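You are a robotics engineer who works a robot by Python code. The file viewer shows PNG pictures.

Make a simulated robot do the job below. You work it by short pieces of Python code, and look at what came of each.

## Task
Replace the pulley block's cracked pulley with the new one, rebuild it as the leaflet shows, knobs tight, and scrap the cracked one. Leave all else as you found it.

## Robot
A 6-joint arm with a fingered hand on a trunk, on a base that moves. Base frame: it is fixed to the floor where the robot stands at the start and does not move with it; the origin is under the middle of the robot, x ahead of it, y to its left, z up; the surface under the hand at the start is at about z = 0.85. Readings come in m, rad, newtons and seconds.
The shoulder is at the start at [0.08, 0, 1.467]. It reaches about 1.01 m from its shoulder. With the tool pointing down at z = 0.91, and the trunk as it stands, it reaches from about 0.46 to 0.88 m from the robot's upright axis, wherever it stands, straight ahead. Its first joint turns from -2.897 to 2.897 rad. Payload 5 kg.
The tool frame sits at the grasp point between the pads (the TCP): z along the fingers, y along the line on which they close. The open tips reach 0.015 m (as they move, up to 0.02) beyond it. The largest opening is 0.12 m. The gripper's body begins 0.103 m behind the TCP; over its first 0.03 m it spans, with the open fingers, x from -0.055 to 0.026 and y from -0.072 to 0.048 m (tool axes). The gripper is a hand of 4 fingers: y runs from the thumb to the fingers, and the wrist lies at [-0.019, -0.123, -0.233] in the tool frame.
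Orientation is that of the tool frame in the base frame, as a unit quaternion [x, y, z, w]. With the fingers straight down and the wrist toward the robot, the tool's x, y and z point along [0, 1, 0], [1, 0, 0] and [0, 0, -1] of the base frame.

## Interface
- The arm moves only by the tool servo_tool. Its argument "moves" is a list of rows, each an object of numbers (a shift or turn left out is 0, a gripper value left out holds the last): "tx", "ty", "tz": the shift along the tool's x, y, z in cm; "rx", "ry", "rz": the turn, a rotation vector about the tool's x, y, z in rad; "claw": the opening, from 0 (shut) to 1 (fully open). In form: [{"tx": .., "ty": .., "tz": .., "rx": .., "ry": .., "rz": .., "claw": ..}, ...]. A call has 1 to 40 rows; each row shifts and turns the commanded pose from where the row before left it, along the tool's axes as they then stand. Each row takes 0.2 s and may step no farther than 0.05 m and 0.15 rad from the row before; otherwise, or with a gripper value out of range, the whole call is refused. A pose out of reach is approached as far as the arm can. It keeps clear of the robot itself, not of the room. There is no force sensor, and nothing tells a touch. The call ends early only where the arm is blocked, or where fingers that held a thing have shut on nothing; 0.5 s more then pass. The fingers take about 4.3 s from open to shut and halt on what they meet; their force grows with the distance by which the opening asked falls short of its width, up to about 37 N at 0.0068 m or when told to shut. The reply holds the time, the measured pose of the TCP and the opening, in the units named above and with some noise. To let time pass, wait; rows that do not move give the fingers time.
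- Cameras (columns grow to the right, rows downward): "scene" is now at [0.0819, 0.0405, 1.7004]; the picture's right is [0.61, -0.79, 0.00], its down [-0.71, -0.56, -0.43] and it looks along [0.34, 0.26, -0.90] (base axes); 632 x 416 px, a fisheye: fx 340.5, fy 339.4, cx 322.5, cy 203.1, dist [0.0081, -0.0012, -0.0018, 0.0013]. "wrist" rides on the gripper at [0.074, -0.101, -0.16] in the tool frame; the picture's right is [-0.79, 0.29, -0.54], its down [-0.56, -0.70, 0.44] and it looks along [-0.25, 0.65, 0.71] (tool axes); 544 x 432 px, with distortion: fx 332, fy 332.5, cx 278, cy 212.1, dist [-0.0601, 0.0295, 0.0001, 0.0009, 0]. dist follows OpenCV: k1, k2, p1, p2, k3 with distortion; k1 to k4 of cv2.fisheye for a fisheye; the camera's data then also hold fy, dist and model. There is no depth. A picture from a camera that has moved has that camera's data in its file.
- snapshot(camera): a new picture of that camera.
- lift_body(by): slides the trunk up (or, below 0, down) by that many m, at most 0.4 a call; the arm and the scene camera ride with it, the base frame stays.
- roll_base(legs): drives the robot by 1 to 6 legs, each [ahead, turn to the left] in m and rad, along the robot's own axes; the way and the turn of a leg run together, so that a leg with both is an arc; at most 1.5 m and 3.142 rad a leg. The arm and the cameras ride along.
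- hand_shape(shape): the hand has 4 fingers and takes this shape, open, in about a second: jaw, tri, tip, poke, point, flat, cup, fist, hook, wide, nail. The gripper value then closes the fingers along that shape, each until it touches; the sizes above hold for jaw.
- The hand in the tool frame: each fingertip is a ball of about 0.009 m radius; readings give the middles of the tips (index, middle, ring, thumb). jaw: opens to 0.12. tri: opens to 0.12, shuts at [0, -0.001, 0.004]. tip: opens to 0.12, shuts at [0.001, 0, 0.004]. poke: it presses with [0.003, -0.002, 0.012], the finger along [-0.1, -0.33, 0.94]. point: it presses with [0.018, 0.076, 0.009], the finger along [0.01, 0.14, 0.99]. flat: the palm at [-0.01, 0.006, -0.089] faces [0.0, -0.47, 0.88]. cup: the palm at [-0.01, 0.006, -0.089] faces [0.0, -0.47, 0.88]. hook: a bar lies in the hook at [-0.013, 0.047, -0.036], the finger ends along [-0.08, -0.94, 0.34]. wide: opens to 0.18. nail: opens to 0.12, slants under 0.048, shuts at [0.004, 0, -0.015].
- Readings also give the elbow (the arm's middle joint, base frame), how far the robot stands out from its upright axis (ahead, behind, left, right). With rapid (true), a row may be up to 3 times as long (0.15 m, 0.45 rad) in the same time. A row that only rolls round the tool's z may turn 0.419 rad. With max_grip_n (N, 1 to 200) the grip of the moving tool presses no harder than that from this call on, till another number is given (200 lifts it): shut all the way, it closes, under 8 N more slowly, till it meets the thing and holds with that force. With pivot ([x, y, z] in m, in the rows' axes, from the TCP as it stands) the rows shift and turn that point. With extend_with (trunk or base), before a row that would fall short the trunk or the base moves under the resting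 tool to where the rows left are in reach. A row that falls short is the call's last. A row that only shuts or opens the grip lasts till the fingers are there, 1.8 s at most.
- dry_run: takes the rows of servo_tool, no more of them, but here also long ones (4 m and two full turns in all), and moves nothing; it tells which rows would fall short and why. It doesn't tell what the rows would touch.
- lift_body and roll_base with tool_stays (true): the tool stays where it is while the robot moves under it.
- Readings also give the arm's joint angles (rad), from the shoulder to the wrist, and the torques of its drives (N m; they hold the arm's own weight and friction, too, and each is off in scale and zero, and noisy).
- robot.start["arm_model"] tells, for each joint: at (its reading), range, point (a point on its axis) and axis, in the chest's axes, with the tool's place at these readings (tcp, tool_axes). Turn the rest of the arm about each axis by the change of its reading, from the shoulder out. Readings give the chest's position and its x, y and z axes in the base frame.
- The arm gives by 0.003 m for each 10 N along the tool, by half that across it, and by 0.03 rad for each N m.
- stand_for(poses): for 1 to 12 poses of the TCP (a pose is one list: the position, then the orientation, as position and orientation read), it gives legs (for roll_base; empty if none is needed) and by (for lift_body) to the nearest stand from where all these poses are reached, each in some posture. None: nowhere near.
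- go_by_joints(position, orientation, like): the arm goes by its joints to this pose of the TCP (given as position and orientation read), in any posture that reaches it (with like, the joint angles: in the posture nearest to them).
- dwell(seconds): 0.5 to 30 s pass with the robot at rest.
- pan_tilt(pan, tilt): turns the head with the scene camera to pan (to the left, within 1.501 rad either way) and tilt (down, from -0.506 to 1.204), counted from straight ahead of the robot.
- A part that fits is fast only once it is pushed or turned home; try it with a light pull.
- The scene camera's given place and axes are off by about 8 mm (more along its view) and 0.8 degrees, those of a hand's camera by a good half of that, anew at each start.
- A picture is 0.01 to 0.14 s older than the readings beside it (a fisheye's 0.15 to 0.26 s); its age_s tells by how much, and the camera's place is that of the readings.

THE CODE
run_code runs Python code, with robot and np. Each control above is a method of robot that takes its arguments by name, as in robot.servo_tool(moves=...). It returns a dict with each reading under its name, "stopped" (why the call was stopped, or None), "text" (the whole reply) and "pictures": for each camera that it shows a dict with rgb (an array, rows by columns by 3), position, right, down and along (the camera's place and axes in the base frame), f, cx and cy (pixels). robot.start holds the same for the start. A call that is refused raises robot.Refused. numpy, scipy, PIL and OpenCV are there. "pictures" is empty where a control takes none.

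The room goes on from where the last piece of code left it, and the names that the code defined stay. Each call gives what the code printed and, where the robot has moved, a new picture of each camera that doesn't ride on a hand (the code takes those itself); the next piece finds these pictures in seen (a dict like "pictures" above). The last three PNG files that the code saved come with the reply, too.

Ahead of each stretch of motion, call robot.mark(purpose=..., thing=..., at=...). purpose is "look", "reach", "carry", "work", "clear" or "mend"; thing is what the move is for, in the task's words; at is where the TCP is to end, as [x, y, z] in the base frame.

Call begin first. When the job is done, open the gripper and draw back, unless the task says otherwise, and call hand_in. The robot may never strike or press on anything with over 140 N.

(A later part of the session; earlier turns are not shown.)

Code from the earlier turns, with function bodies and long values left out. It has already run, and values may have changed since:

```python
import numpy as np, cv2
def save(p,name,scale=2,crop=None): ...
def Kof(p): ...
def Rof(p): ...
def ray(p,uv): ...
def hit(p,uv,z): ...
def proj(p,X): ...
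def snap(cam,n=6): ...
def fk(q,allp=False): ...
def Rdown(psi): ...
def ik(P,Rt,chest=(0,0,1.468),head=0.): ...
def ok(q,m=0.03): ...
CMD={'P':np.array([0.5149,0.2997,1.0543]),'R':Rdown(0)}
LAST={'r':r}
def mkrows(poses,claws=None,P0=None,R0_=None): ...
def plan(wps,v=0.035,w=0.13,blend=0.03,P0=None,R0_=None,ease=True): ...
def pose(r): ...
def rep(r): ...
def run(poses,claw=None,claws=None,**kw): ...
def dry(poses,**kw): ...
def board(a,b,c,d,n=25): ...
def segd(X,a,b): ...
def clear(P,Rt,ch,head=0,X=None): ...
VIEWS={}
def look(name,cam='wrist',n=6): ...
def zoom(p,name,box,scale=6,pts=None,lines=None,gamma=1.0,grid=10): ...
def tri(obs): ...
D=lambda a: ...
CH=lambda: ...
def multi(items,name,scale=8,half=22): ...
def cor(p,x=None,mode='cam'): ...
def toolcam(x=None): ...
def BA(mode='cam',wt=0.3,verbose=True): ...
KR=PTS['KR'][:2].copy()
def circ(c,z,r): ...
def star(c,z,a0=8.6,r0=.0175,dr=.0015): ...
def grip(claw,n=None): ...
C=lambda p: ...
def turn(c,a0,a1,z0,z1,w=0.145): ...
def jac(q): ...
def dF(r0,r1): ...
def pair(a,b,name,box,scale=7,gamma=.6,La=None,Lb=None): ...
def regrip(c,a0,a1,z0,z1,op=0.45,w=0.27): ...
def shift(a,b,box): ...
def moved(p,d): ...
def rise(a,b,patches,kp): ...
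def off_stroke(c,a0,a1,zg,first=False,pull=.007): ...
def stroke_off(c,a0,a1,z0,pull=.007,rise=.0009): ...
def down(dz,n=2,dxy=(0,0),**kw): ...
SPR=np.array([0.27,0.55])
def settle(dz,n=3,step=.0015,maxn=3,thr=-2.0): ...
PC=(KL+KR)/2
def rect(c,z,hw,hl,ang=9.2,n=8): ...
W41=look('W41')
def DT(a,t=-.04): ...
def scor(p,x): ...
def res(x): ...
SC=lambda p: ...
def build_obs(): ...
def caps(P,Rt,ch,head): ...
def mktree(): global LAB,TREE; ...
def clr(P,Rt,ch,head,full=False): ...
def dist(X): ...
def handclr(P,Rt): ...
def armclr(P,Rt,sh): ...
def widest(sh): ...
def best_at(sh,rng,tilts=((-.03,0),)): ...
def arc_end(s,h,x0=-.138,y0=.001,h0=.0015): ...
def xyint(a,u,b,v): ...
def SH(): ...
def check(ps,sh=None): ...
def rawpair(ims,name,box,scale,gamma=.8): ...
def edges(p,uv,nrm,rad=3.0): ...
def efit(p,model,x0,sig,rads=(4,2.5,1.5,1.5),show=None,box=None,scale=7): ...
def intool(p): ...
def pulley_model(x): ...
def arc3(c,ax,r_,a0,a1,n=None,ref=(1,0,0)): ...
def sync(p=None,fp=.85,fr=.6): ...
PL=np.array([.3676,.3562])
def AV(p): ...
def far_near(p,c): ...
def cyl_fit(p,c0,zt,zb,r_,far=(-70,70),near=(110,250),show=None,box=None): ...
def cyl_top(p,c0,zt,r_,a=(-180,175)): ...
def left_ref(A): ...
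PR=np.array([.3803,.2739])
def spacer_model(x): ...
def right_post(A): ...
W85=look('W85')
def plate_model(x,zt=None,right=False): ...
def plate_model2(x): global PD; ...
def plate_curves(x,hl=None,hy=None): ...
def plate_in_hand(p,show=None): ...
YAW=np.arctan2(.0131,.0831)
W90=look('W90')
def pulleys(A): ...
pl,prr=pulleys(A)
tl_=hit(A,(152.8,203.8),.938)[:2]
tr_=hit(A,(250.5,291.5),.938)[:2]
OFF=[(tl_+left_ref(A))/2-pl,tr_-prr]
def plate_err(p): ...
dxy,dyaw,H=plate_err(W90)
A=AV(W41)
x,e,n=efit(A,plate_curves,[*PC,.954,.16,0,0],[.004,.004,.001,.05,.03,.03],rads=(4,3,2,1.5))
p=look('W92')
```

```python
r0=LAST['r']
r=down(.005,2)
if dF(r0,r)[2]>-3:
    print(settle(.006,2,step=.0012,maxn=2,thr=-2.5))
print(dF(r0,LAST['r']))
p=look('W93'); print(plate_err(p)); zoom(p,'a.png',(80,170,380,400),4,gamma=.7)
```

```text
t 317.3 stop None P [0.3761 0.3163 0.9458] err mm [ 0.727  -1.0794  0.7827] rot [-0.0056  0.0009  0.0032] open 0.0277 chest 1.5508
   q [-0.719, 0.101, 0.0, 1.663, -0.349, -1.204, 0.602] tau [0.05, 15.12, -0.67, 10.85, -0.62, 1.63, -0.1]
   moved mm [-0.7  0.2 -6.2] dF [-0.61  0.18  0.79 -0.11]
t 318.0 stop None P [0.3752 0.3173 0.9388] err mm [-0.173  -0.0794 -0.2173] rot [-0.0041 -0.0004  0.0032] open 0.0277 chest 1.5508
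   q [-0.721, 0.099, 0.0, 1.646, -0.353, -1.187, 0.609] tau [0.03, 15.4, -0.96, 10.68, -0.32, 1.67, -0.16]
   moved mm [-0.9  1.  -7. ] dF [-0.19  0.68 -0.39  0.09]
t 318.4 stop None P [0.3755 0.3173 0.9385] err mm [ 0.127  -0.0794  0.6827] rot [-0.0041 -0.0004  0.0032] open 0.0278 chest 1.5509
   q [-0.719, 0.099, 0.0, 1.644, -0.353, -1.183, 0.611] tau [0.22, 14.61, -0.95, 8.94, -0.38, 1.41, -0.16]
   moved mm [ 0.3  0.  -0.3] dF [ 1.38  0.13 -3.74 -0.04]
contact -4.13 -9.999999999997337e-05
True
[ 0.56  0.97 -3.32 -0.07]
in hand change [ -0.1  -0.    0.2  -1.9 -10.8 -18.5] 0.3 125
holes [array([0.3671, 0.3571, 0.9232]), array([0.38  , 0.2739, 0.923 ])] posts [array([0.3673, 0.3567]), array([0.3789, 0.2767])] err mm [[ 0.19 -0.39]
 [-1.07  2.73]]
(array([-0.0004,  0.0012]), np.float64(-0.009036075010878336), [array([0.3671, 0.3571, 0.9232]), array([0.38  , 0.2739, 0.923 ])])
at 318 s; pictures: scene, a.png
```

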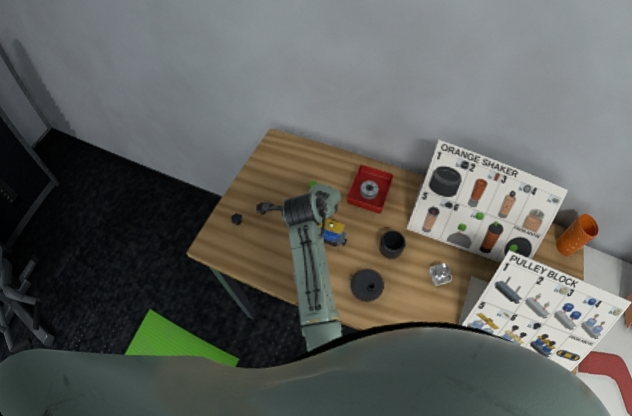

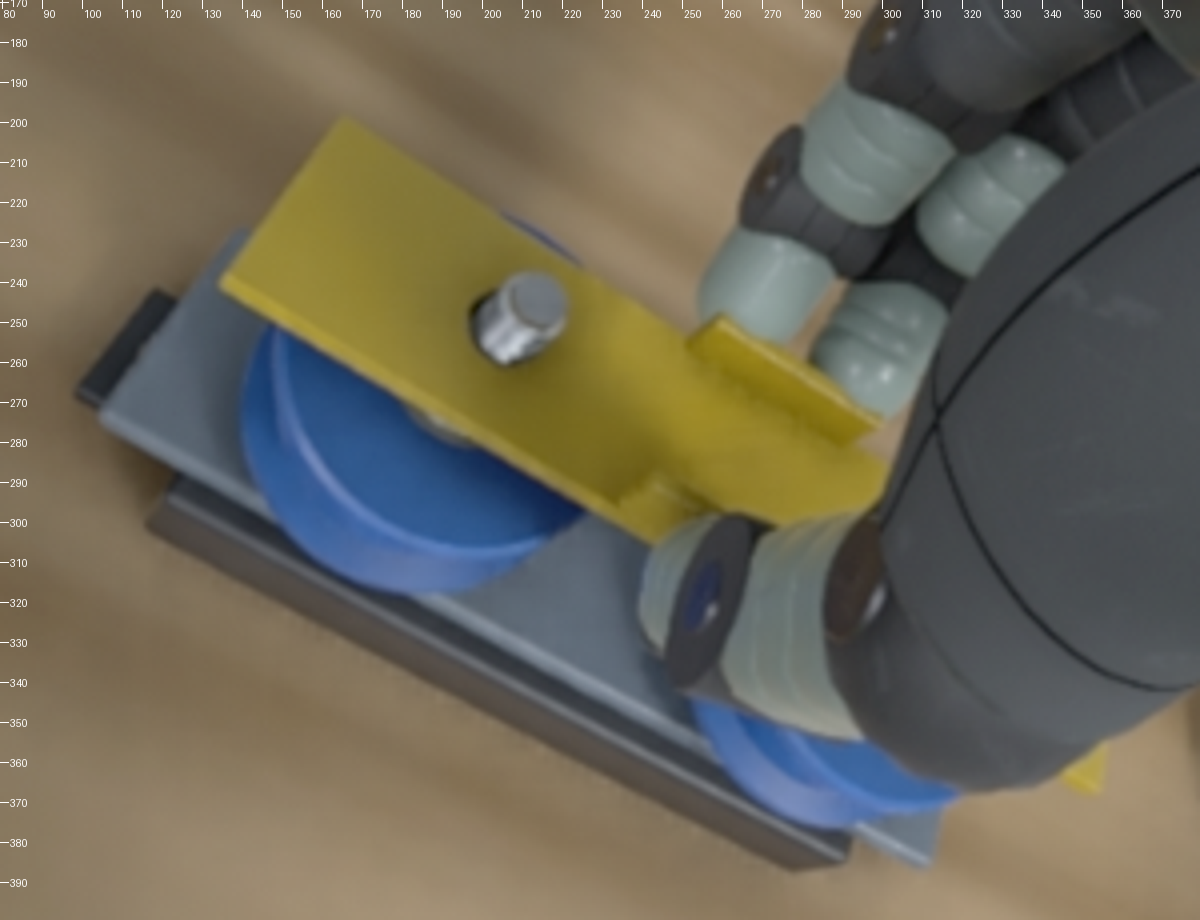

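```python
for k in ['W5','W19','W20','W21','W22','W23','W24','W25','W26','W27','W28','W33','W34','W35','W36','W37','W38']:
    if k in VIEWS:
        P_,R_=VIEWS[k]['tcp']; print(k,P_.round(4),np.degrees(np.arctan2(R_[1,1],R_[0,1])).round(1),VIEWS[k].get('tips',np.zeros((4,3))).round(4).tolist())
print(OFF)
```

```text
W5 [0.3685 0.3557 0.9531] -81.5 [[0.011, 0.0349, 0.0045], [-0.0113, 0.0359, 0.0037], [-0.0334, -0.0085, -0.0651], [-0.0003, -0.0348, 0.0027]]
W19 [0.3677 0.3571 0.9591] 159.1 [[0.0114, 0.0216, 0.0038], [-0.0122, 0.0222, 0.0047], [-0.0336, -0.0056, -0.0777], [-0.001, -0.0249, 0.0027]]
W20 [0.3678 0.3551 0.9628] 158.4 [[0.0112, 0.0219, 0.0047], [-0.0128, 0.0224, 0.0039], [-0.0326, -0.0052, -0.0768], [0.0, -0.0243, 0.003]]
W21 [0.3569 0.4296 0.9829] 109.7 [[0.0109, 0.022, 0.0045], [-0.0114, 0.0225, 0.004], [-0.0326, -0.0052, -0.0768], [0.0007, -0.0255, 0.0028]]
W22 [0.3453 0.5068 0.8818] 60.0 [[0.0109, 0.022, 0.0045], [-0.0114, 0.0225, 0.004], [-0.0326, -0.0052, -0.0768], [-0.0002, -0.0246, 0.003]]
W23 [0.3457 0.5053 0.8751] 60.0 [[0.0109, 0.022, 0.0045], [-0.0114, 0.0225, 0.004], [-0.0326, -0.0052, -0.0768], [-0.0002, -0.0246, 0.003]]
W24 [0.3454 0.5054 0.8749] 60.0 [[0.0109, 0.022, 0.0045], [-0.0114, 0.0225, 0.004], [-0.0326, -0.0052, -0.0768], [-0.0002, -0.0246, 0.003]]
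W25 [0.3447 0.5042 0.8723] 60.1 [[0.0126, 0.0362, 0.0051], [-0.0113, 0.0363, 0.0044], [-0.0329, -0.0076, -0.0659], [-0.0009, -0.0386, 0.0035]]
W26 [0.3444 0.5043 0.9229] 60.0 [[0.0126, 0.0362, 0.0051], [-0.0113, 0.0363, 0.0044], [-0.0329, -0.0076, -0.0659], [-0.0009, -0.0386, 0.0035]]
W27 [0.3802 0.2742 0.9795] -62.2 [[0.0126, 0.0362, 0.0051], [-0.0113, 0.0363, 0.0044], [-0.0329, -0.0076, -0.0659], [-0.0009, -0.0386, 0.0035]]
W28 [0.382  0.2735 0.9539] -81.4 [[0.0126, 0.0362, 0.0051], [-0.0113, 0.0363, 0.0044], [-0.0329, -0.0076, -0.0659], [-0.0009, -0.0386, 0.0035]]
W33 [0.3804 0.2737 0.9578] 58.8 [[0.0108, 0.0219, 0.0036], [-0.0108, 0.0208, 0.0056], [-0.0326, -0.0043, -0.078], [0.0, -0.0257, 0.0031]]
W34 [0.3805 0.2723 0.9587] 162.6 [[0.0104, 0.0216, 0.0041], [-0.0108, 0.0208, 0.0056], [-0.0326, -0.0043, -0.078], [0.0, -0.0257, 0.0031]]
W35 [0.3819 0.274  0.9639] 144.9 [[0.0118, 0.0233, 0.0042], [-0.0119, 0.0231, 0.0037], [-0.0325, -0.0047, -0.0786], [0.0002, -0.0247, 0.0031]]
W36 [0.2696 0.5493 0.8801] 70.1 [[0.0118, 0.0222, 0.0055], [-0.0119, 0.0231, 0.0037], [-0.0325, -0.0047, -0.0786], [-0.0001, -0.0234, 0.0033]]
W37 [0.2695 0.5489 0.8748] 70.1 [[0.0122, 0.0351, 0.0053], [-0.0115, 0.0366, 0.0045], [-0.0332, -0.0083, -0.0657], [-0.0004, -0.0372, 0.0024]]
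W38 [0.374  0.3144 0.9738] 9.1 [[0.0122, 0.0351, 0.0053], [-0.0115, 0.0366, 0.0045], [-0.0326, -0.0085, -0.0662], [-0.0004, -0.0372, 0.0024]]
[array([0.0005, 0.    ]), array([0.0003, 0.0012])]
at 318 s; pictures: none, as the robot has not moved
```

```python
robot.mark(purpose="clear",thing="yellow top plate",at=[0.3755,0.317,0.975])
r=grip(.45)
p=look('W94'); 
rawpair([VIEWS['W93'],p],'a.png',(130,190,330,390),4)
robot.mark(purpose="reach",thing="right knob",at=[0.27,0.549,0.875])
P=CMD['P'].copy()
ps=plan([((P[0],P[1],.975),CMD['R']),((0.345,0.385,.975),D(28)),((0.27,0.549,.935),D(70)),((0.27,0.549,.897),D(70))],v=[.02,.035,.035,.02],blend=.02)
print(dry(ps)); print(np.array([a for a,b in ps]))
```

```text
t 319.9 stop None P [0.3761 0.3163 0.9372] err mm [ 0.727  -1.0794 -0.6173] rot [-0.0041 -0.0004  0.0032] open 0.0539 chest 1.5508
   q [-0.719, 0.099, 0.0, 1.642, -0.353, -1.182, 0.611] tau [-0.11, 14.71, -0.9, 9.95, -0.6, 1.32, -0.18]
   tips [[0.0104, 0.0357, 0.0052], [-0.0117, 0.0366, 0.0044], [-0.0333, -0.0079, -0.0664], [0.0002, -0.0386, 0.0025]]
every row is in reach
fingertips at the last pose, as now bent (base frame): [[0.274, 0.586, 0.892], [0.294, 0.578, 0.892], [0.3, 0.529, 0.964], [0.259, 0.512, 0.894]]
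{'stopped': None, 'text': 'every row is in reach\nfingertips at the last pose, as now bent (base frame): [[0.274, 0.586, 0.892], [0.294, 0.578, 0.892], [0.3, 0.529, 0.964], [0.259, 0.512, 0.894]]', 'every row is in reach': '', 'fingertips at the last pose, as now bent (base frame)': [[0.274, 0.586, 0.892], [0.294, 0.578, 0.892], [0.3, 0.529, 0.964], [0.259, 0.512, 0.894]], 'pictures': {}}
[[0.3754 0.3174 0.9471]
 [0.375  0.3182 0.9647]
 [0.3699 0.3296 0.9745]
 [0.3594 0.353  0.975 ]
 [0.3487 0.3768 0.9747]
 [0.3369 0.4027 0.9707]
 [0.3246 0.4296 0.9641]
 [0.3123 0.4565 0.9576]
 [0.3    0.4833 0.951 ]
 [0.2877 0.5102 0.9445]
 [0.2757 0.5366 0.9376]
 [0.2703 0.5483 0.9242]
 [0.27   0.549  0.9062]
 [0.27   0.549  0.897 ]]
at 320 s; pictures: scene, a.png
```

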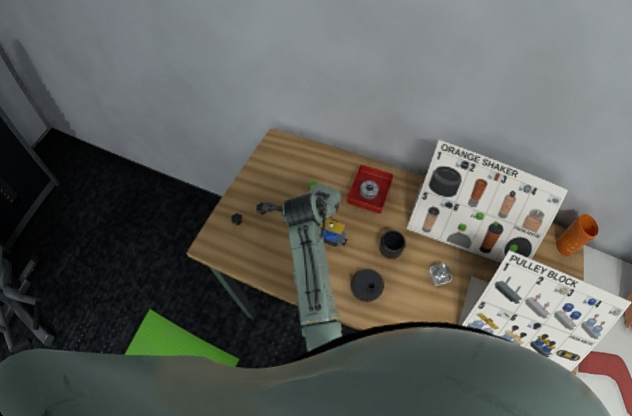

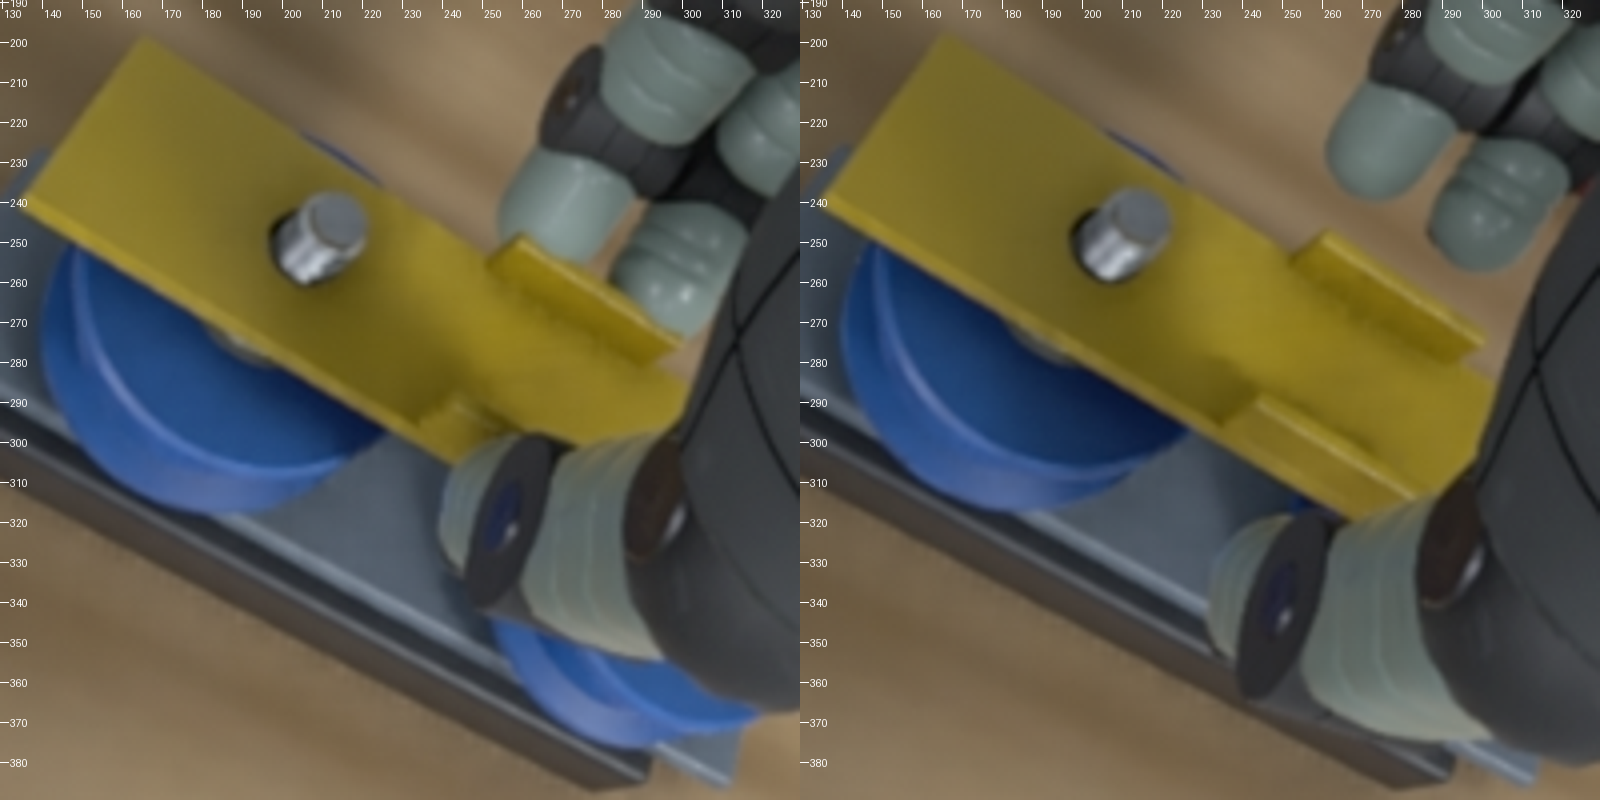

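```python
r=run(ps)
p=look('W95'); A=AV(p); B=AV(VIEWS['W37'])
zoom(A,'a.png',(210,220,330,350),7,lines=[circ(SPR,.878,.0175),circ(SPR,.878,.001)],gamma=.5)
zoom(B,'b.png',(210,220,330,350),7,lines=[circ(SPR,.878,.0175),circ(SPR,.878,.001)],gamma=.5)
s=look('S95','scene'); zoom(s,'c.png',(280,180,380,270),9,gamma=.8)
```

```text
t 323.1 stop None P [0.2722 0.548  0.8961] err mm [ 2.2 -1.  -0.9] rot [-0.0043 -0.0013 -0.0026] open 0.054 chest 1.5506
   q [-0.948, 0.393, 0.0, 1.115, 0.208, -0.895, -0.353] tau [0.56, 20.64, -0.55, 9.7, 0.58, 1.41, -0.21]
at 323 s; pictures: scene, a.png, b.png, c.png
```

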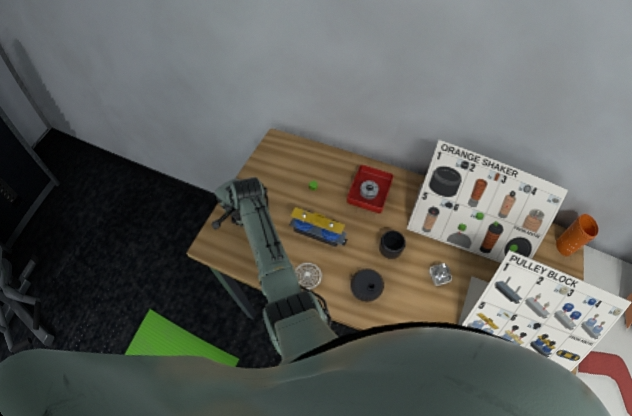

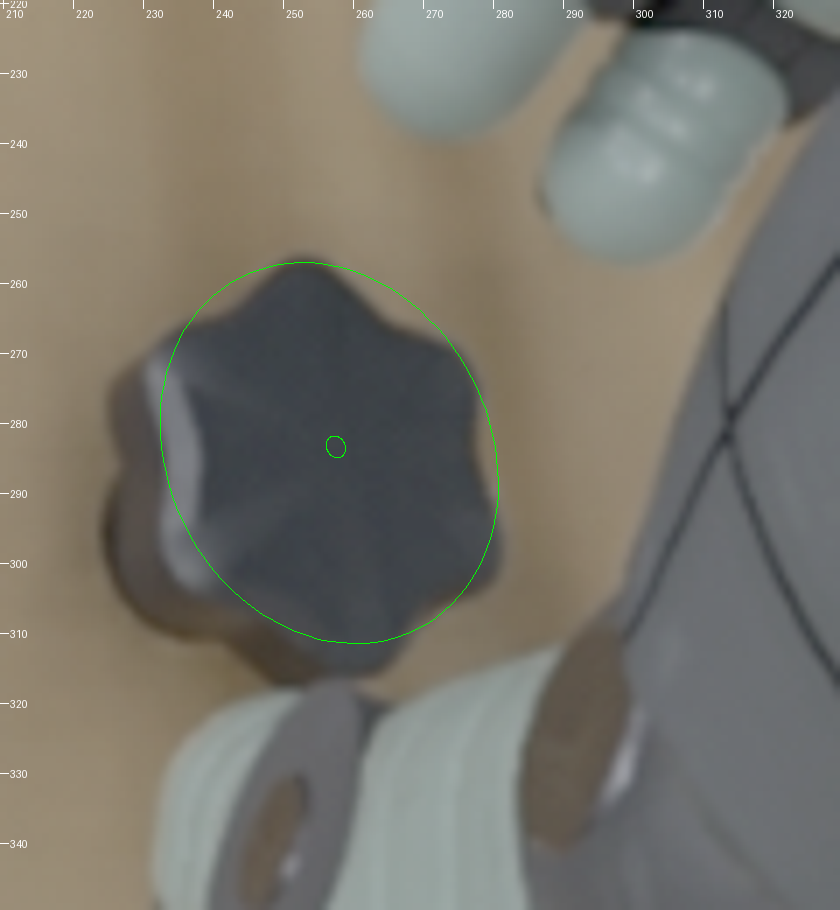

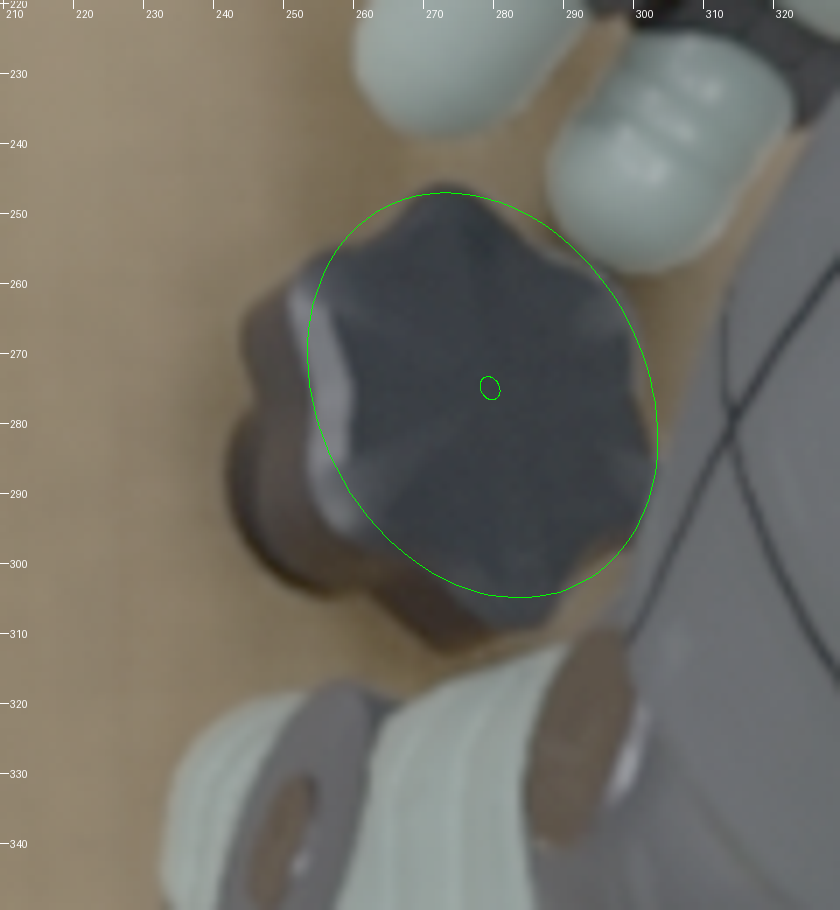

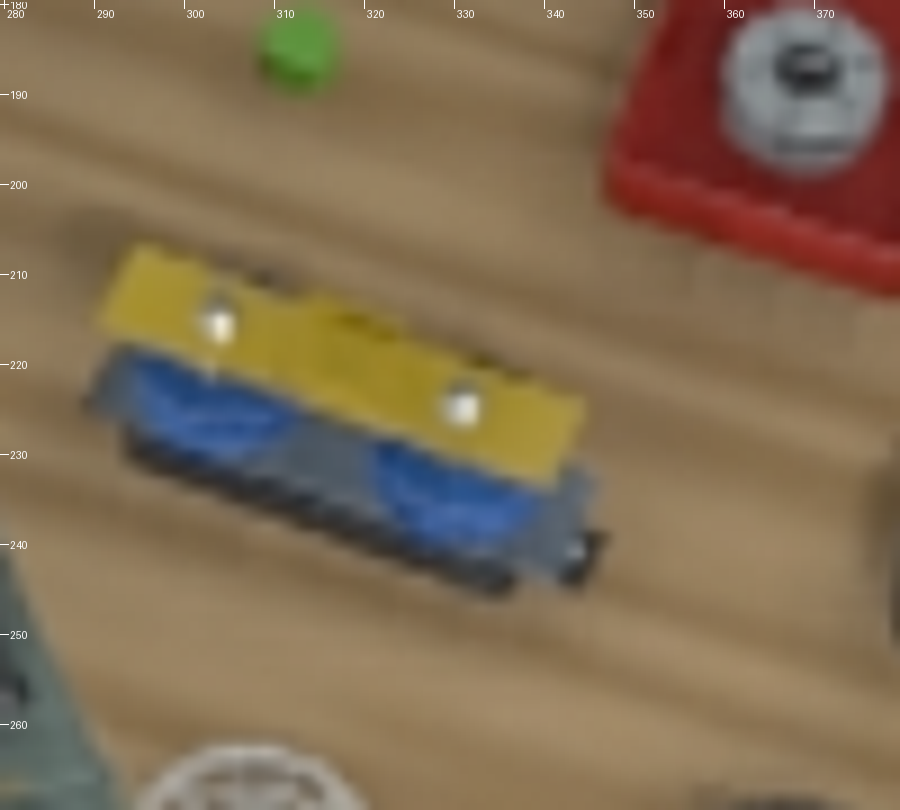

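```python
print(A['T'][0],B['T'][0],CMD['P']); sync(p); print(CMD['P'])
r=run(plan([((0.2697,0.5495,.8745),D(70))],v=.012))
p=look('W96'); print(AV(p)['T'][0]); print(shift(VIEWS['W37'],p,(238,244,286,308)))
rawpair([VIEWS['W37'],p],'a.png',(210,220,330,350),6,gamma=.5)
```

```text
[0.2719 0.5487 0.896 ] [0.2693 0.5495 0.8747] [0.27  0.549 0.897]
[0.2716 0.5487 0.8961]
t 324.2 stop None P [0.2702 0.5493 0.8752] err mm [ 0.5 -0.2  0.7] rot [-0.0043 -0.0013 -0.0026] open 0.054 chest 1.5506
   q [-0.951, 0.405, 0.0, 1.035, 0.216, -0.826, -0.365] tau [0.58, 22.0, -1.06, 9.31, 0.59, 1.47, -0.18]
[0.2696 0.5491 0.8748]
[-0.32  0.62]
at 324 s; pictures: scene, a.png
```

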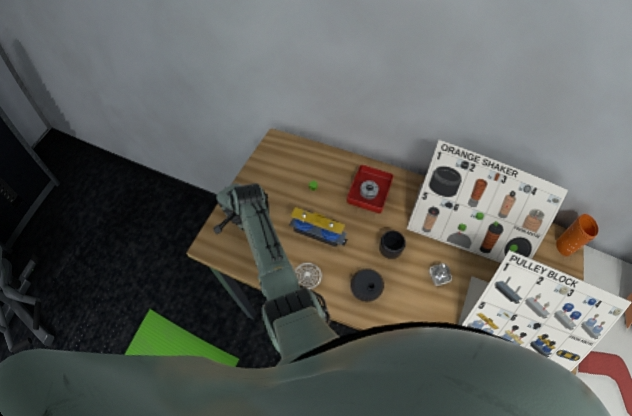

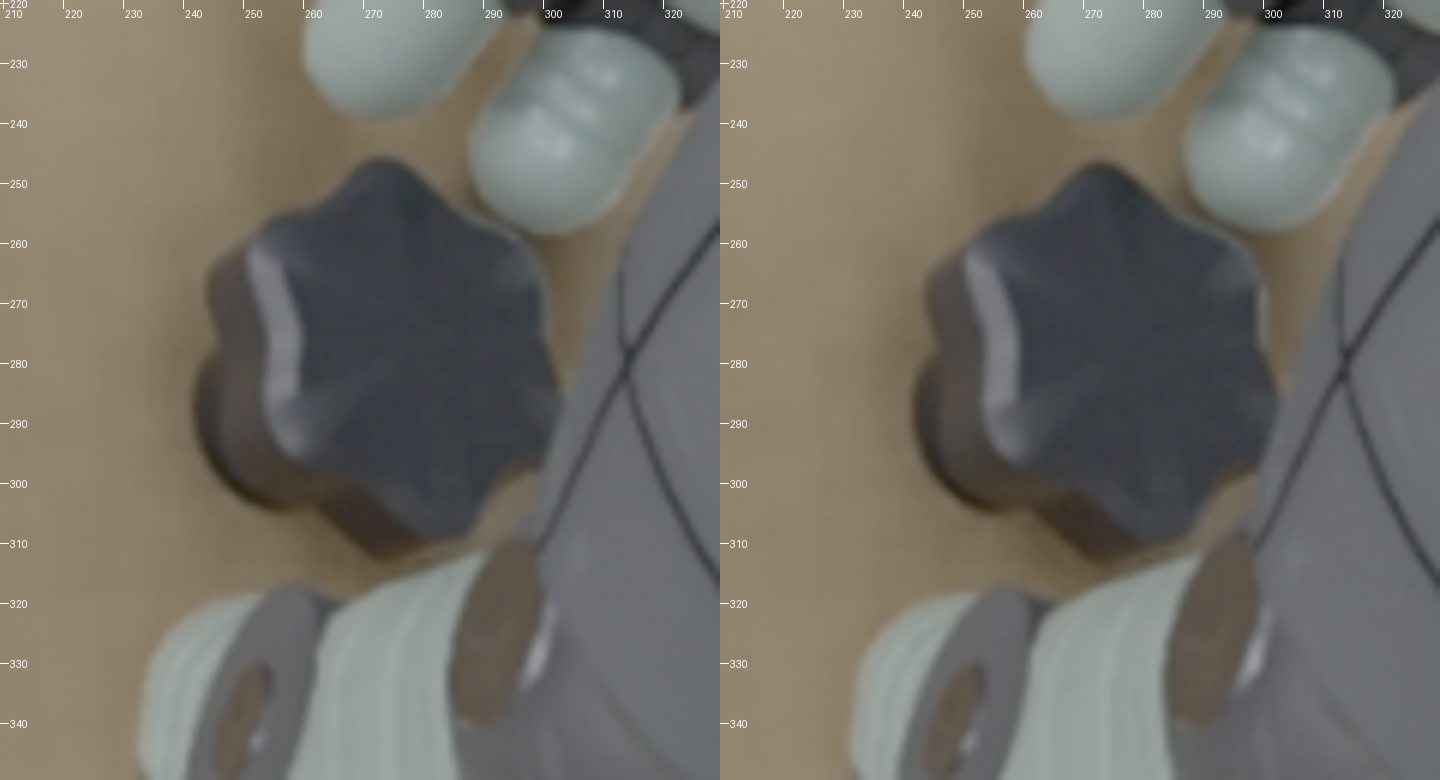

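```python
r=grip(0,22)
p=look('W97'); rawpair([VIEWS['W36'],p],'a.png',(210,220,330,350),6,gamma=.5)
P=CMD['P'].copy()
ps=plan([((P[0],P[1],.925),D(72)),((0.31,0.45,.987),D(100)),((KR[0],KR[1],.987),D(144)),((KR[0],KR[1],.969),D(145))],v=[.02,.03,.03,.012],blend=.02)
d=robot.dry_run(moves=mkrows(ps,[None]*len(ps))); print(d['text']); print(np.array([a for a,b in ps]))
```

```text
t 326.1 stop None P [0.2704 0.5493 0.8751] err mm [ 0.7 -0.2  0.6] rot [-0.002   0.0003 -0.0026] open 0.0268 chest 1.5506
   q [-0.951, 0.403, 0.0, 1.035, 0.216, -0.826, -0.365] tau [0.39, 21.25, -0.82, 9.39, 0.54, 1.35, -0.18]
   tips [[0.0118, 0.0204, 0.0054], [-0.0113, 0.0219, 0.0046], [-0.0331, -0.0084, -0.0729], [-0.0004, -0.0258, 0.0032]]
every row is in reach
fingertips at the last pose, as now bent (base frame): [[0.357, 0.275, 0.965], [0.369, 0.295, 0.966], [0.406, 0.296, 1.043], [0.402, 0.258, 0.967]]
[[0.2697 0.5495 0.8842]
 [0.2697 0.5495 0.9035]
 [0.271  0.5463 0.9208]
 [0.278  0.5289 0.9378]
 [0.2875 0.5057 0.9523]
 [0.2969 0.4824 0.9668]
 [0.3063 0.4591 0.9808]
 [0.3166 0.4337 0.987 ]
 [0.3274 0.4069 0.987 ]
 [0.3382 0.38   0.987 ]
 [0.349  0.3531 0.987 ]
 [0.3599 0.3263 0.987 ]
 [0.3707 0.2994 0.987 ]
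 [0.3793 0.2779 0.9847]
 [0.3809 0.2739 0.9748]
 [0.3809 0.2739 0.969 ]]
at 326 s; pictures: scene, a.png
```

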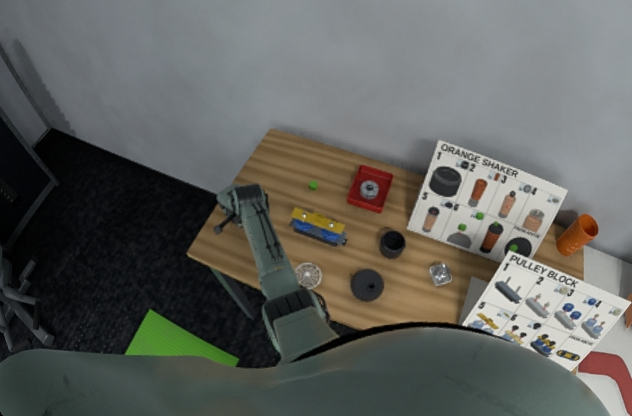

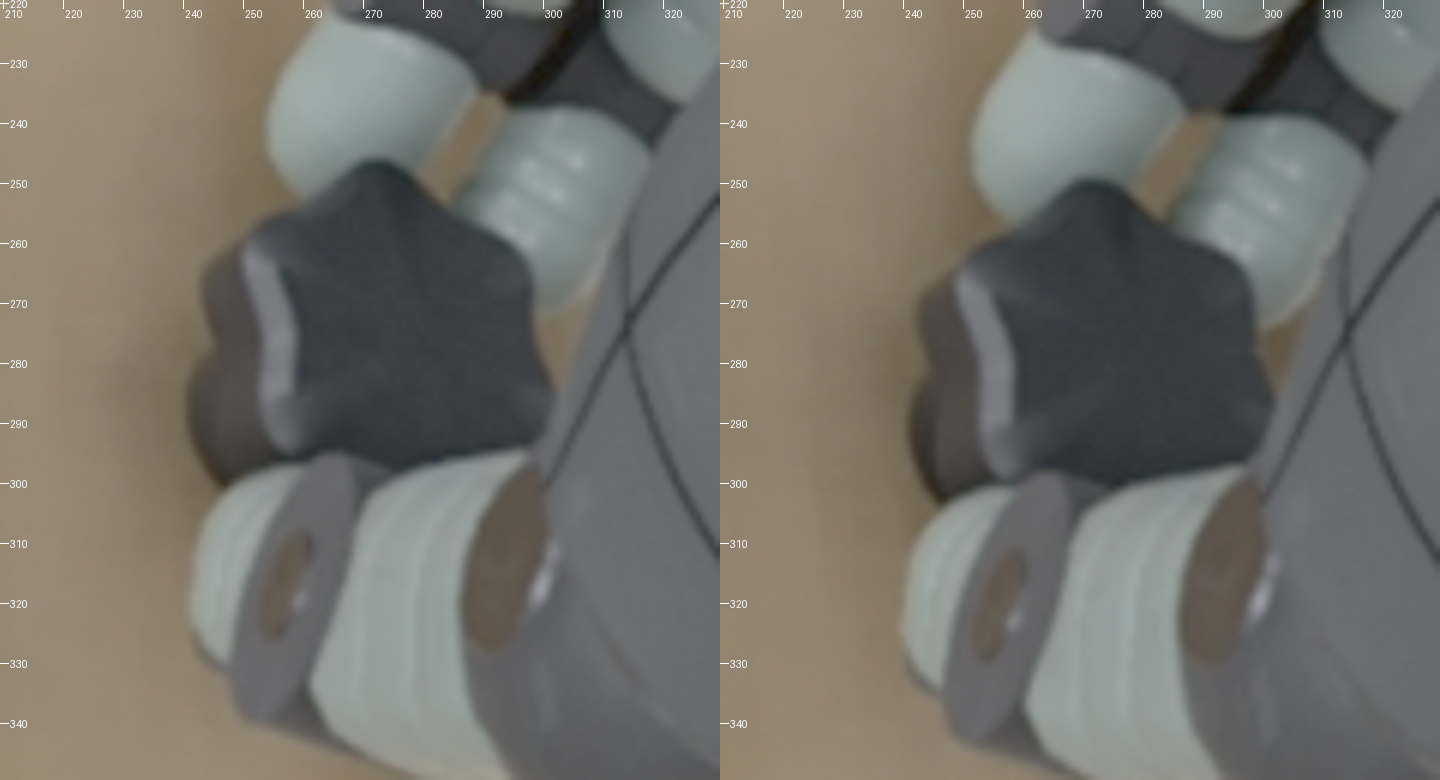

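```python
robot.mark(purpose="carry",thing="right knob, onto the right post",at=[0.380,0.275,0.959])
y=D(145)[:2,1]; c=np.array(PR[:2])+.002*y
ps=plan([((P[0],P[1],.925),D(72)),((0.31,0.45,.987),D(100)),((c[0],c[1],.987),D(144)),((c[0],c[1],.969),D(145))],v=[.02,.03,.03,.012],blend=.02)
r=run(ps)
p=look('W98'); A=AV(p); B=AV(VIEWS['W35'])
L=[circ(PR,.938,.005),circ(PR,.9265,.005),circ(PL,.938,.005),circ(PL,.9265,.005)]
save(p,'c.png')
zoom(A,'a.png',(170,200,330,350),7,lines=L,gamma=.6); zoom(B,'b.png',(170,200,330,350),7,lines=L,gamma=.6)
print(A['T'][0],B['T'][0],c,PR,PL)
```

```text
t 329.8 stop None P [0.3783 0.274  0.9705] err mm [-0.3617 -1.0472  1.5   ] rot [ 0.0017  0.0054 -0.0022] open 0.0265 chest 1.5506
   q [-0.382, 0.574, 0.0, 1.031, 0.574, -1.936, -2.028] tau [0.1, 22.64, -0.91, 7.6, 0.98, -0.79, -0.2]
[0.378  0.274  0.9704] [0.3812 0.2735 0.9643] [0.3787 0.275 ] [0.3803 0.2739] [0.3676 0.3562]
at 330 s; pictures: scene, c.png, a.png, b.png
```

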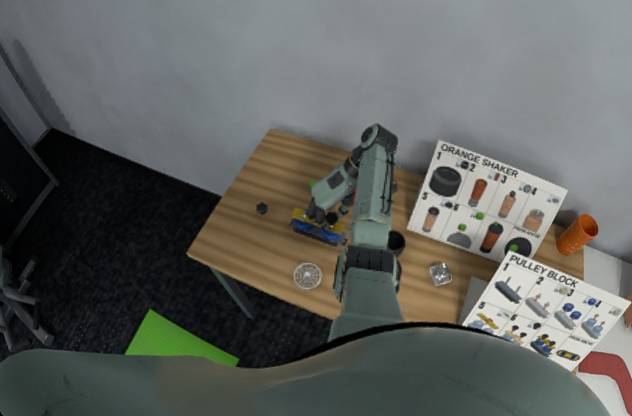

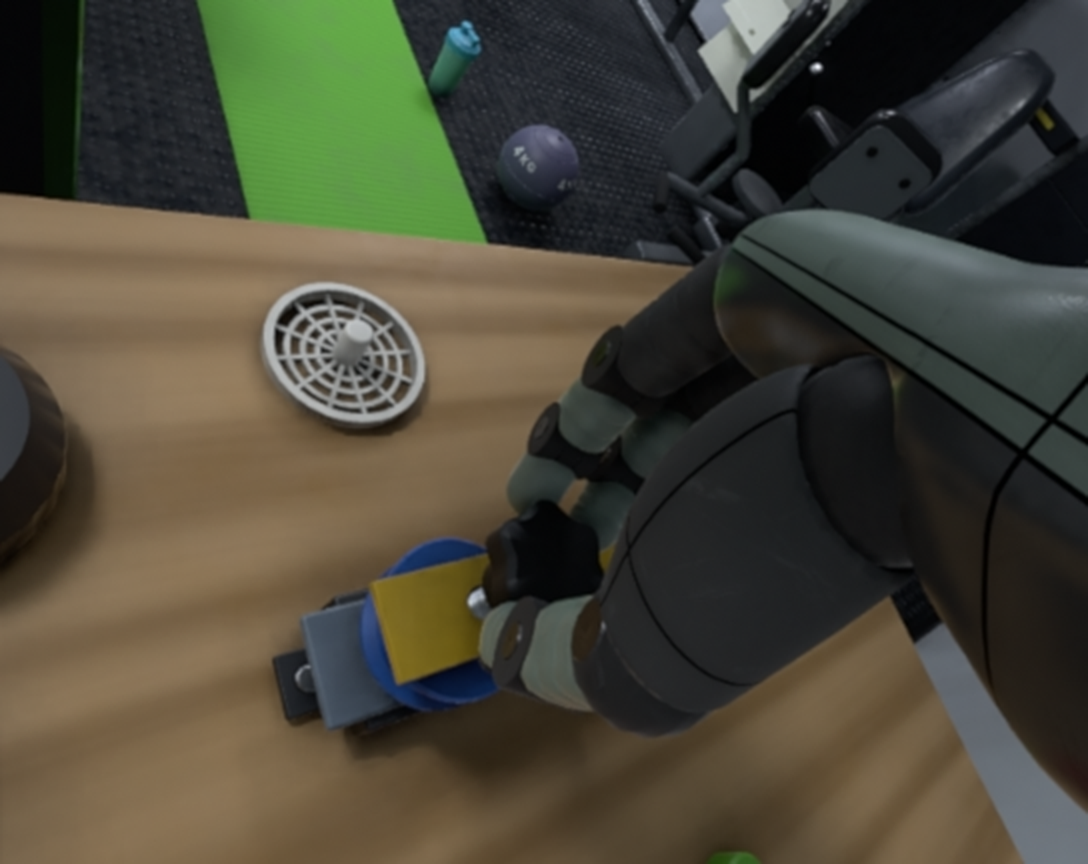

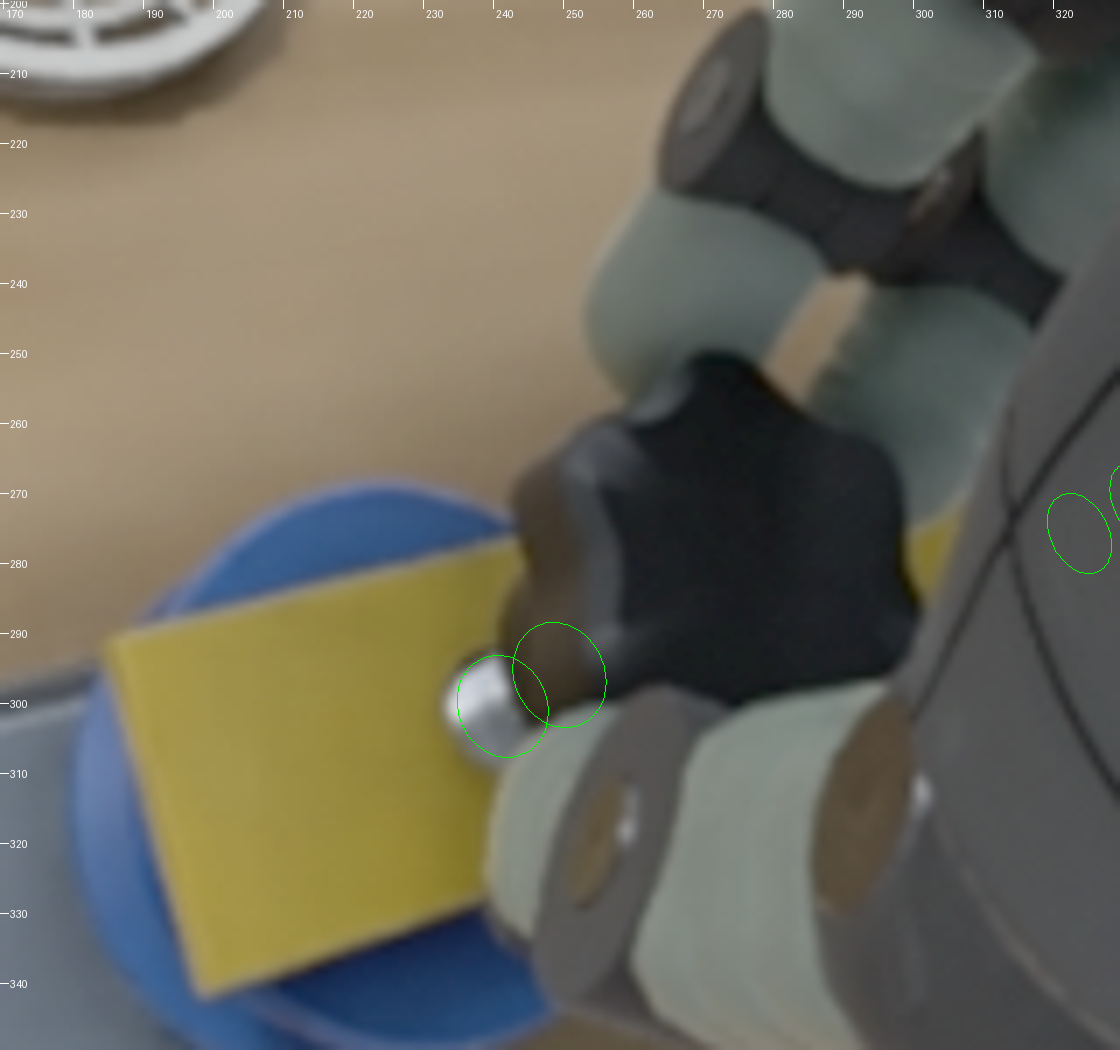

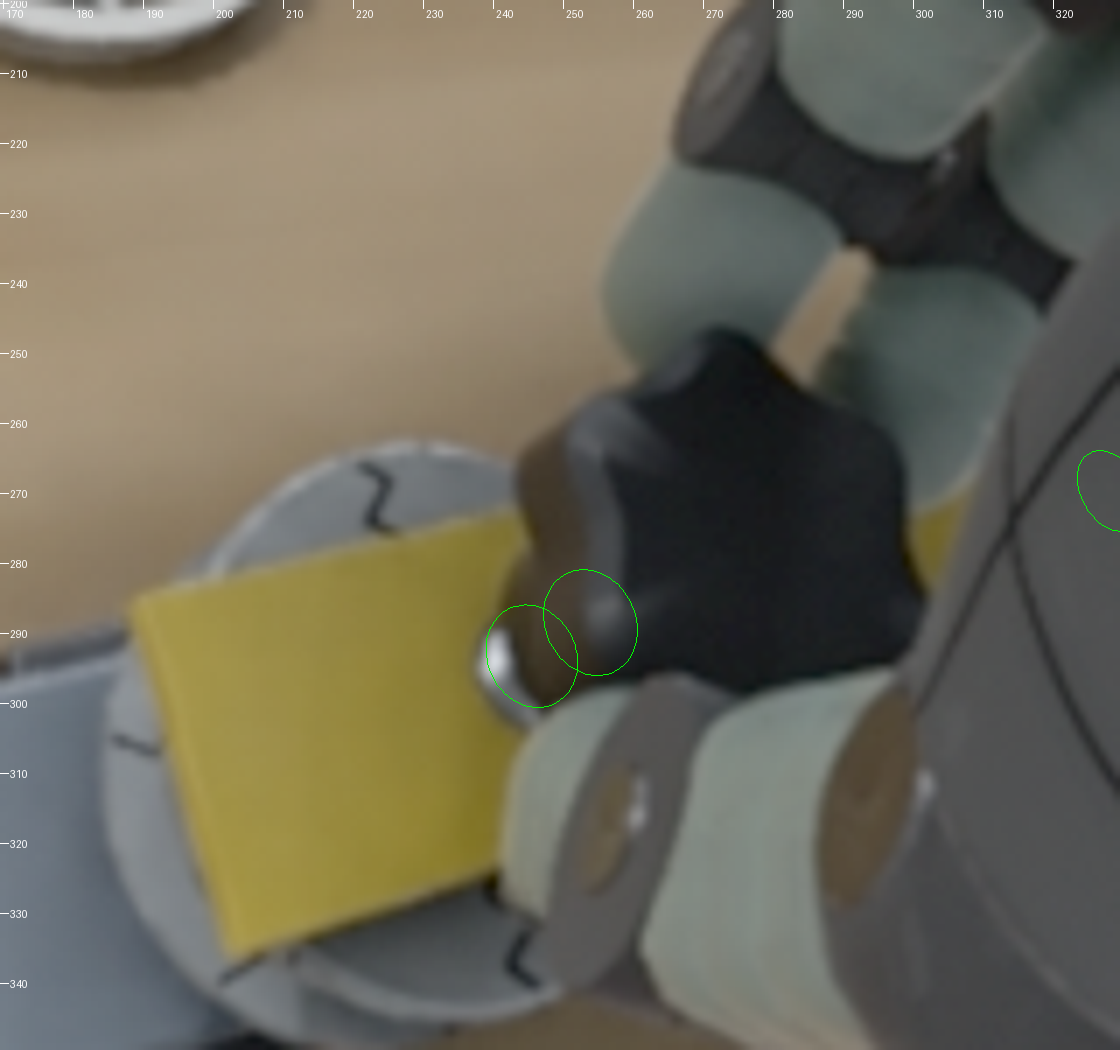

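```python
def knob_model(x,z=-.003):
    # top outline of the star in the tool frame (visible far arc), x=[cx,cy,phase,r0,dr]
    t=np.radians(np.linspace(*KARC,70)); r=x[3]+x[4]*np.cos(6*(t-x[2]))
    return [np.c_[x[0]+r*np.cos(t),x[1]+r*np.sin(t),np.full(len(t),z)]]
KARC=(75,225)
def knob_fit(p,show=None,ph=None):
    q=intool(p); best=None
    for ph0 in ([ph] if ph is not None else np.radians(np.arange(0,60,10))):
        for y0 in (-.001,-.003):
            try: o=efit(q,knob_model,[0,y0,ph0,.0175,.0015],[.003,.003,.3,.00005,.00005],rads=(4,2.5,1.5,1.5))
            except Exception as e: continue
            sc=o[1]+.01*(70-o[2])
            if best is None or sc<best[0]: best=(sc,o)
    o=best[1]
    if show: zoom(q,show,(220,230,320,330),8,lines=knob_model(o[0]),gamma=.5)
    return o
for k in ['W5','W19','W20','W28','W33','W34','W35','W36','W37','W96','W97','W98']:
    p_=VIEWS[k]; o=knob_fit(p_,show='a.png' if k=='W98' else 'b.png' if k=='W34' else None); Pt,Rt=AV(p_)['T']
    print(k,(o[0][:2]*1000).round(2),(np.degrees(o[0][2])%60).round(1),(o[0][3:]*1000).round(2),round(o[1],2),o[2],'world',(Pt+Rt@np.r_[o[0][:2],-.003]).round(4))
```

```text
W5 [ 0.65 -2.14] 59.8 [17.51  1.49] 0.28 61 world [0.3688 0.3584 0.9557]
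W19 [-0.02 -2.41] 54.5 [17.51  1.5 ] 0.41 62 world [0.3696 0.356  0.9615]
W20 [-0.13 -0.65] 56.9 [17.5   1.51] 0.25 63 world [0.3679 0.3548 0.9661]
W28 [ 0.27 -2.04] 59.6 [17.51  1.49] 0.3 65 world [0.3818 0.2754 0.9564]
W33 [-0.43 -0.9 ] 17.1 [17.5  1.5] 0.29 57 world [0.3805 0.2736 0.9608]
W34 [-0.37 -1.05] 16.0 [17.5   1.51] 0.39 51 world [0.3812 0.2729 0.9616]
W35 [-0.29 -0.81] 59.4 [17.5   1.52] 0.32 61 world [0.382  0.2732 0.9673]
W36 [ 0.15 -0.68] 57.5 [17.5  1.5] 0.27 60 world [0.2689 0.549  0.8828]
W37 [-0.52 -0.38] 0.5 [17.5   1.49] 0.48 59 world [0.2697 0.5489 0.8777]
W96 [-0.24 -1.04] 0.1 [17.5   1.49] 0.45 58 world [0.2695 0.548  0.8778]
W97 [-0.31 -2.16] 58.1 [17.48  1.54] 0.43 65 world [0.2694 0.547  0.8778]
W98 [-0.29 -2.63] 1.1 [17.49  1.51] 0.4 59 world [0.3804 0.2728 0.9734]
at 330 s; pictures: b.png, a.png
```

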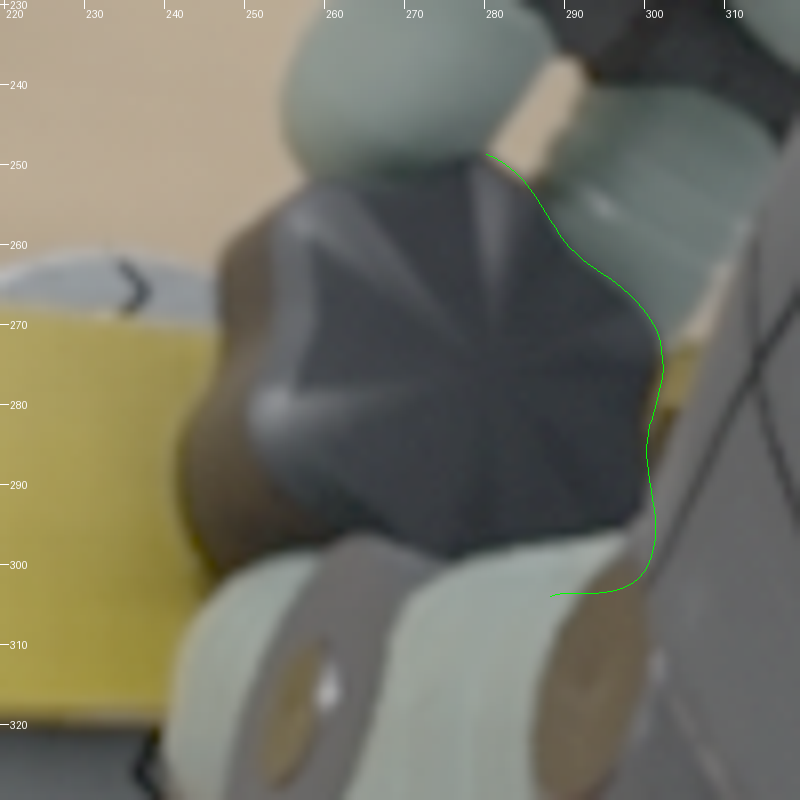

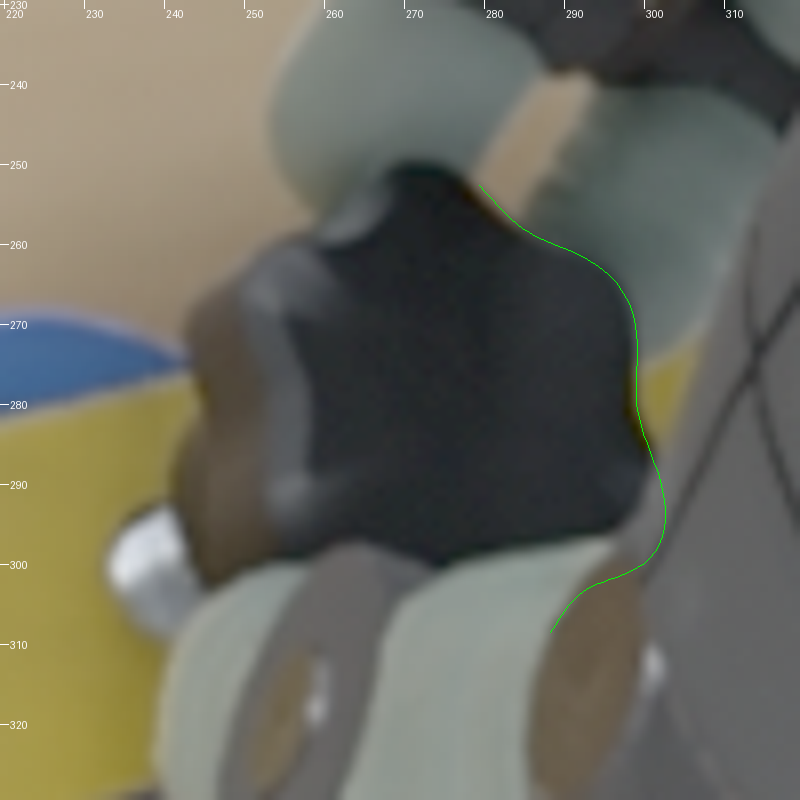

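```python
KARC=(35,178)
def kw_(k,show=None):
    p_=VIEWS[k]; o=knob_fit(p_,show=show); Pt,Rt=AV(p_)['T']; W=Pt+Rt@np.r_[o[0][:2],-.003]; psi=np.degrees(np.arctan2(Rt[1,1],Rt[0,1]))
    print(k,(o[0][:2]*1000).round(2),'ph',(np.degrees(o[0][2])%60).round(1),'rms',round(o[1],2),o[2],'world',W.round(4),'psi',psi.round(1),'lobe',((psi+90-np.degrees(o[0][2]))%60).round(1)); return o[0],W
for k in ['W5','W19','W20','W28','W33','W34','W35','W98']: kw_(k)
def turnk(c,a0,a1,z0,z1,off=(0,-.001),w=.145,off1=None):
    n=int(np.ceil(abs(np.radians(a1-a0))/w+1)); sp=np.ones(n); sp[0]=sp[-1]=.5; s=np.cumsum(sp)/sp.sum(); o=[]
    off=np.array(off,float); off1=off if off1 is None else np.array(off1,float)
    for t in s:
        Rr=D(a0+(a1-a0)*t); o.append((np.array([c[0],c[1],z0+(z1-z0)*t])-Rr@np.r_[off+(off1-off)*t,0],Rr))
    return o
sync(VIEWS['W98']); offk=(-.0003,-.0026); cR=np.array([.3811,.2732])
r0=LAST['r']
r=run(turnk(cR,145,158.6,CMD['P'][2],.9645,offk,w=.1)); print(dF(r0,r))
p=look('W99'); kw_('W99'); A=AV(p); B=AV(VIEWS['W34'])
zoom(A,'a.png',(170,200,330,350),7,lines=L,gamma=.6); zoom(B,'b.png',(170,200,330,350),7,lines=L,gamma=.6)
```

```text
W5 [ 0.89 -2.01] ph 0.6 rms 0.25 69 world [0.369  0.3583 0.9557] psi -81.5 lobe 7.9
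W19 [ 0.81 -1.83] ph 56.4 rms 0.33 68 world [0.3688 0.3554 0.9615] psi 158.9 lobe 12.5
W20 [ 0.29 -0.45] ph 57.1 rms 0.31 65 world [0.3675 0.3545 0.9661] psi 158.4 lobe 11.3
W28 [ 0.39 -1.94] ph 0.1 rms 0.17 69 world [0.382  0.2753 0.9564] psi -81.4 lobe 8.6
W33 [-0.32 -0.81] ph 17.2 rms 0.16 69 world [0.3805 0.2737 0.9608] psi 58.7 lobe 11.6
W34 [-0.22 -1.  ] ph 16.2 rms 0.28 52 world [0.3811 0.2728 0.9616] psi 162.8 lobe 56.6
W35 [ 0.06 -0.6 ] ph 0.1 rms 0.3 59 world [0.3816 0.2731 0.9673] psi 144.9 lobe 54.8
W98 [-0.5  -2.71] ph 59.3 rms 0.32 63 world [0.3805 0.2729 0.9734] psi 144.9 lobe 55.5
t 331.1 stop None P [0.3789 0.2746 0.9633] err mm [ 0.3302  0.7306 -1.2   ] rot [-0.0028  0.0005  0.0009] open 0.0265 chest 1.5506
   q [-0.419, 0.648, 0.0, 0.881, 0.482, -1.972, -2.26] tau [0.25, 24.9, -1.27, 6.82, 0.88, -0.93, -0.17]
[ 0.6  -0.6   2.    0.01]
W99 [-0.45 -2.6 ] ph 59.0 rms 0.31 65 world [0.3813 0.2744 0.9669] psi 158.6 lobe 9.6
at 331 s; pictures: scene, a.png, b.png
```

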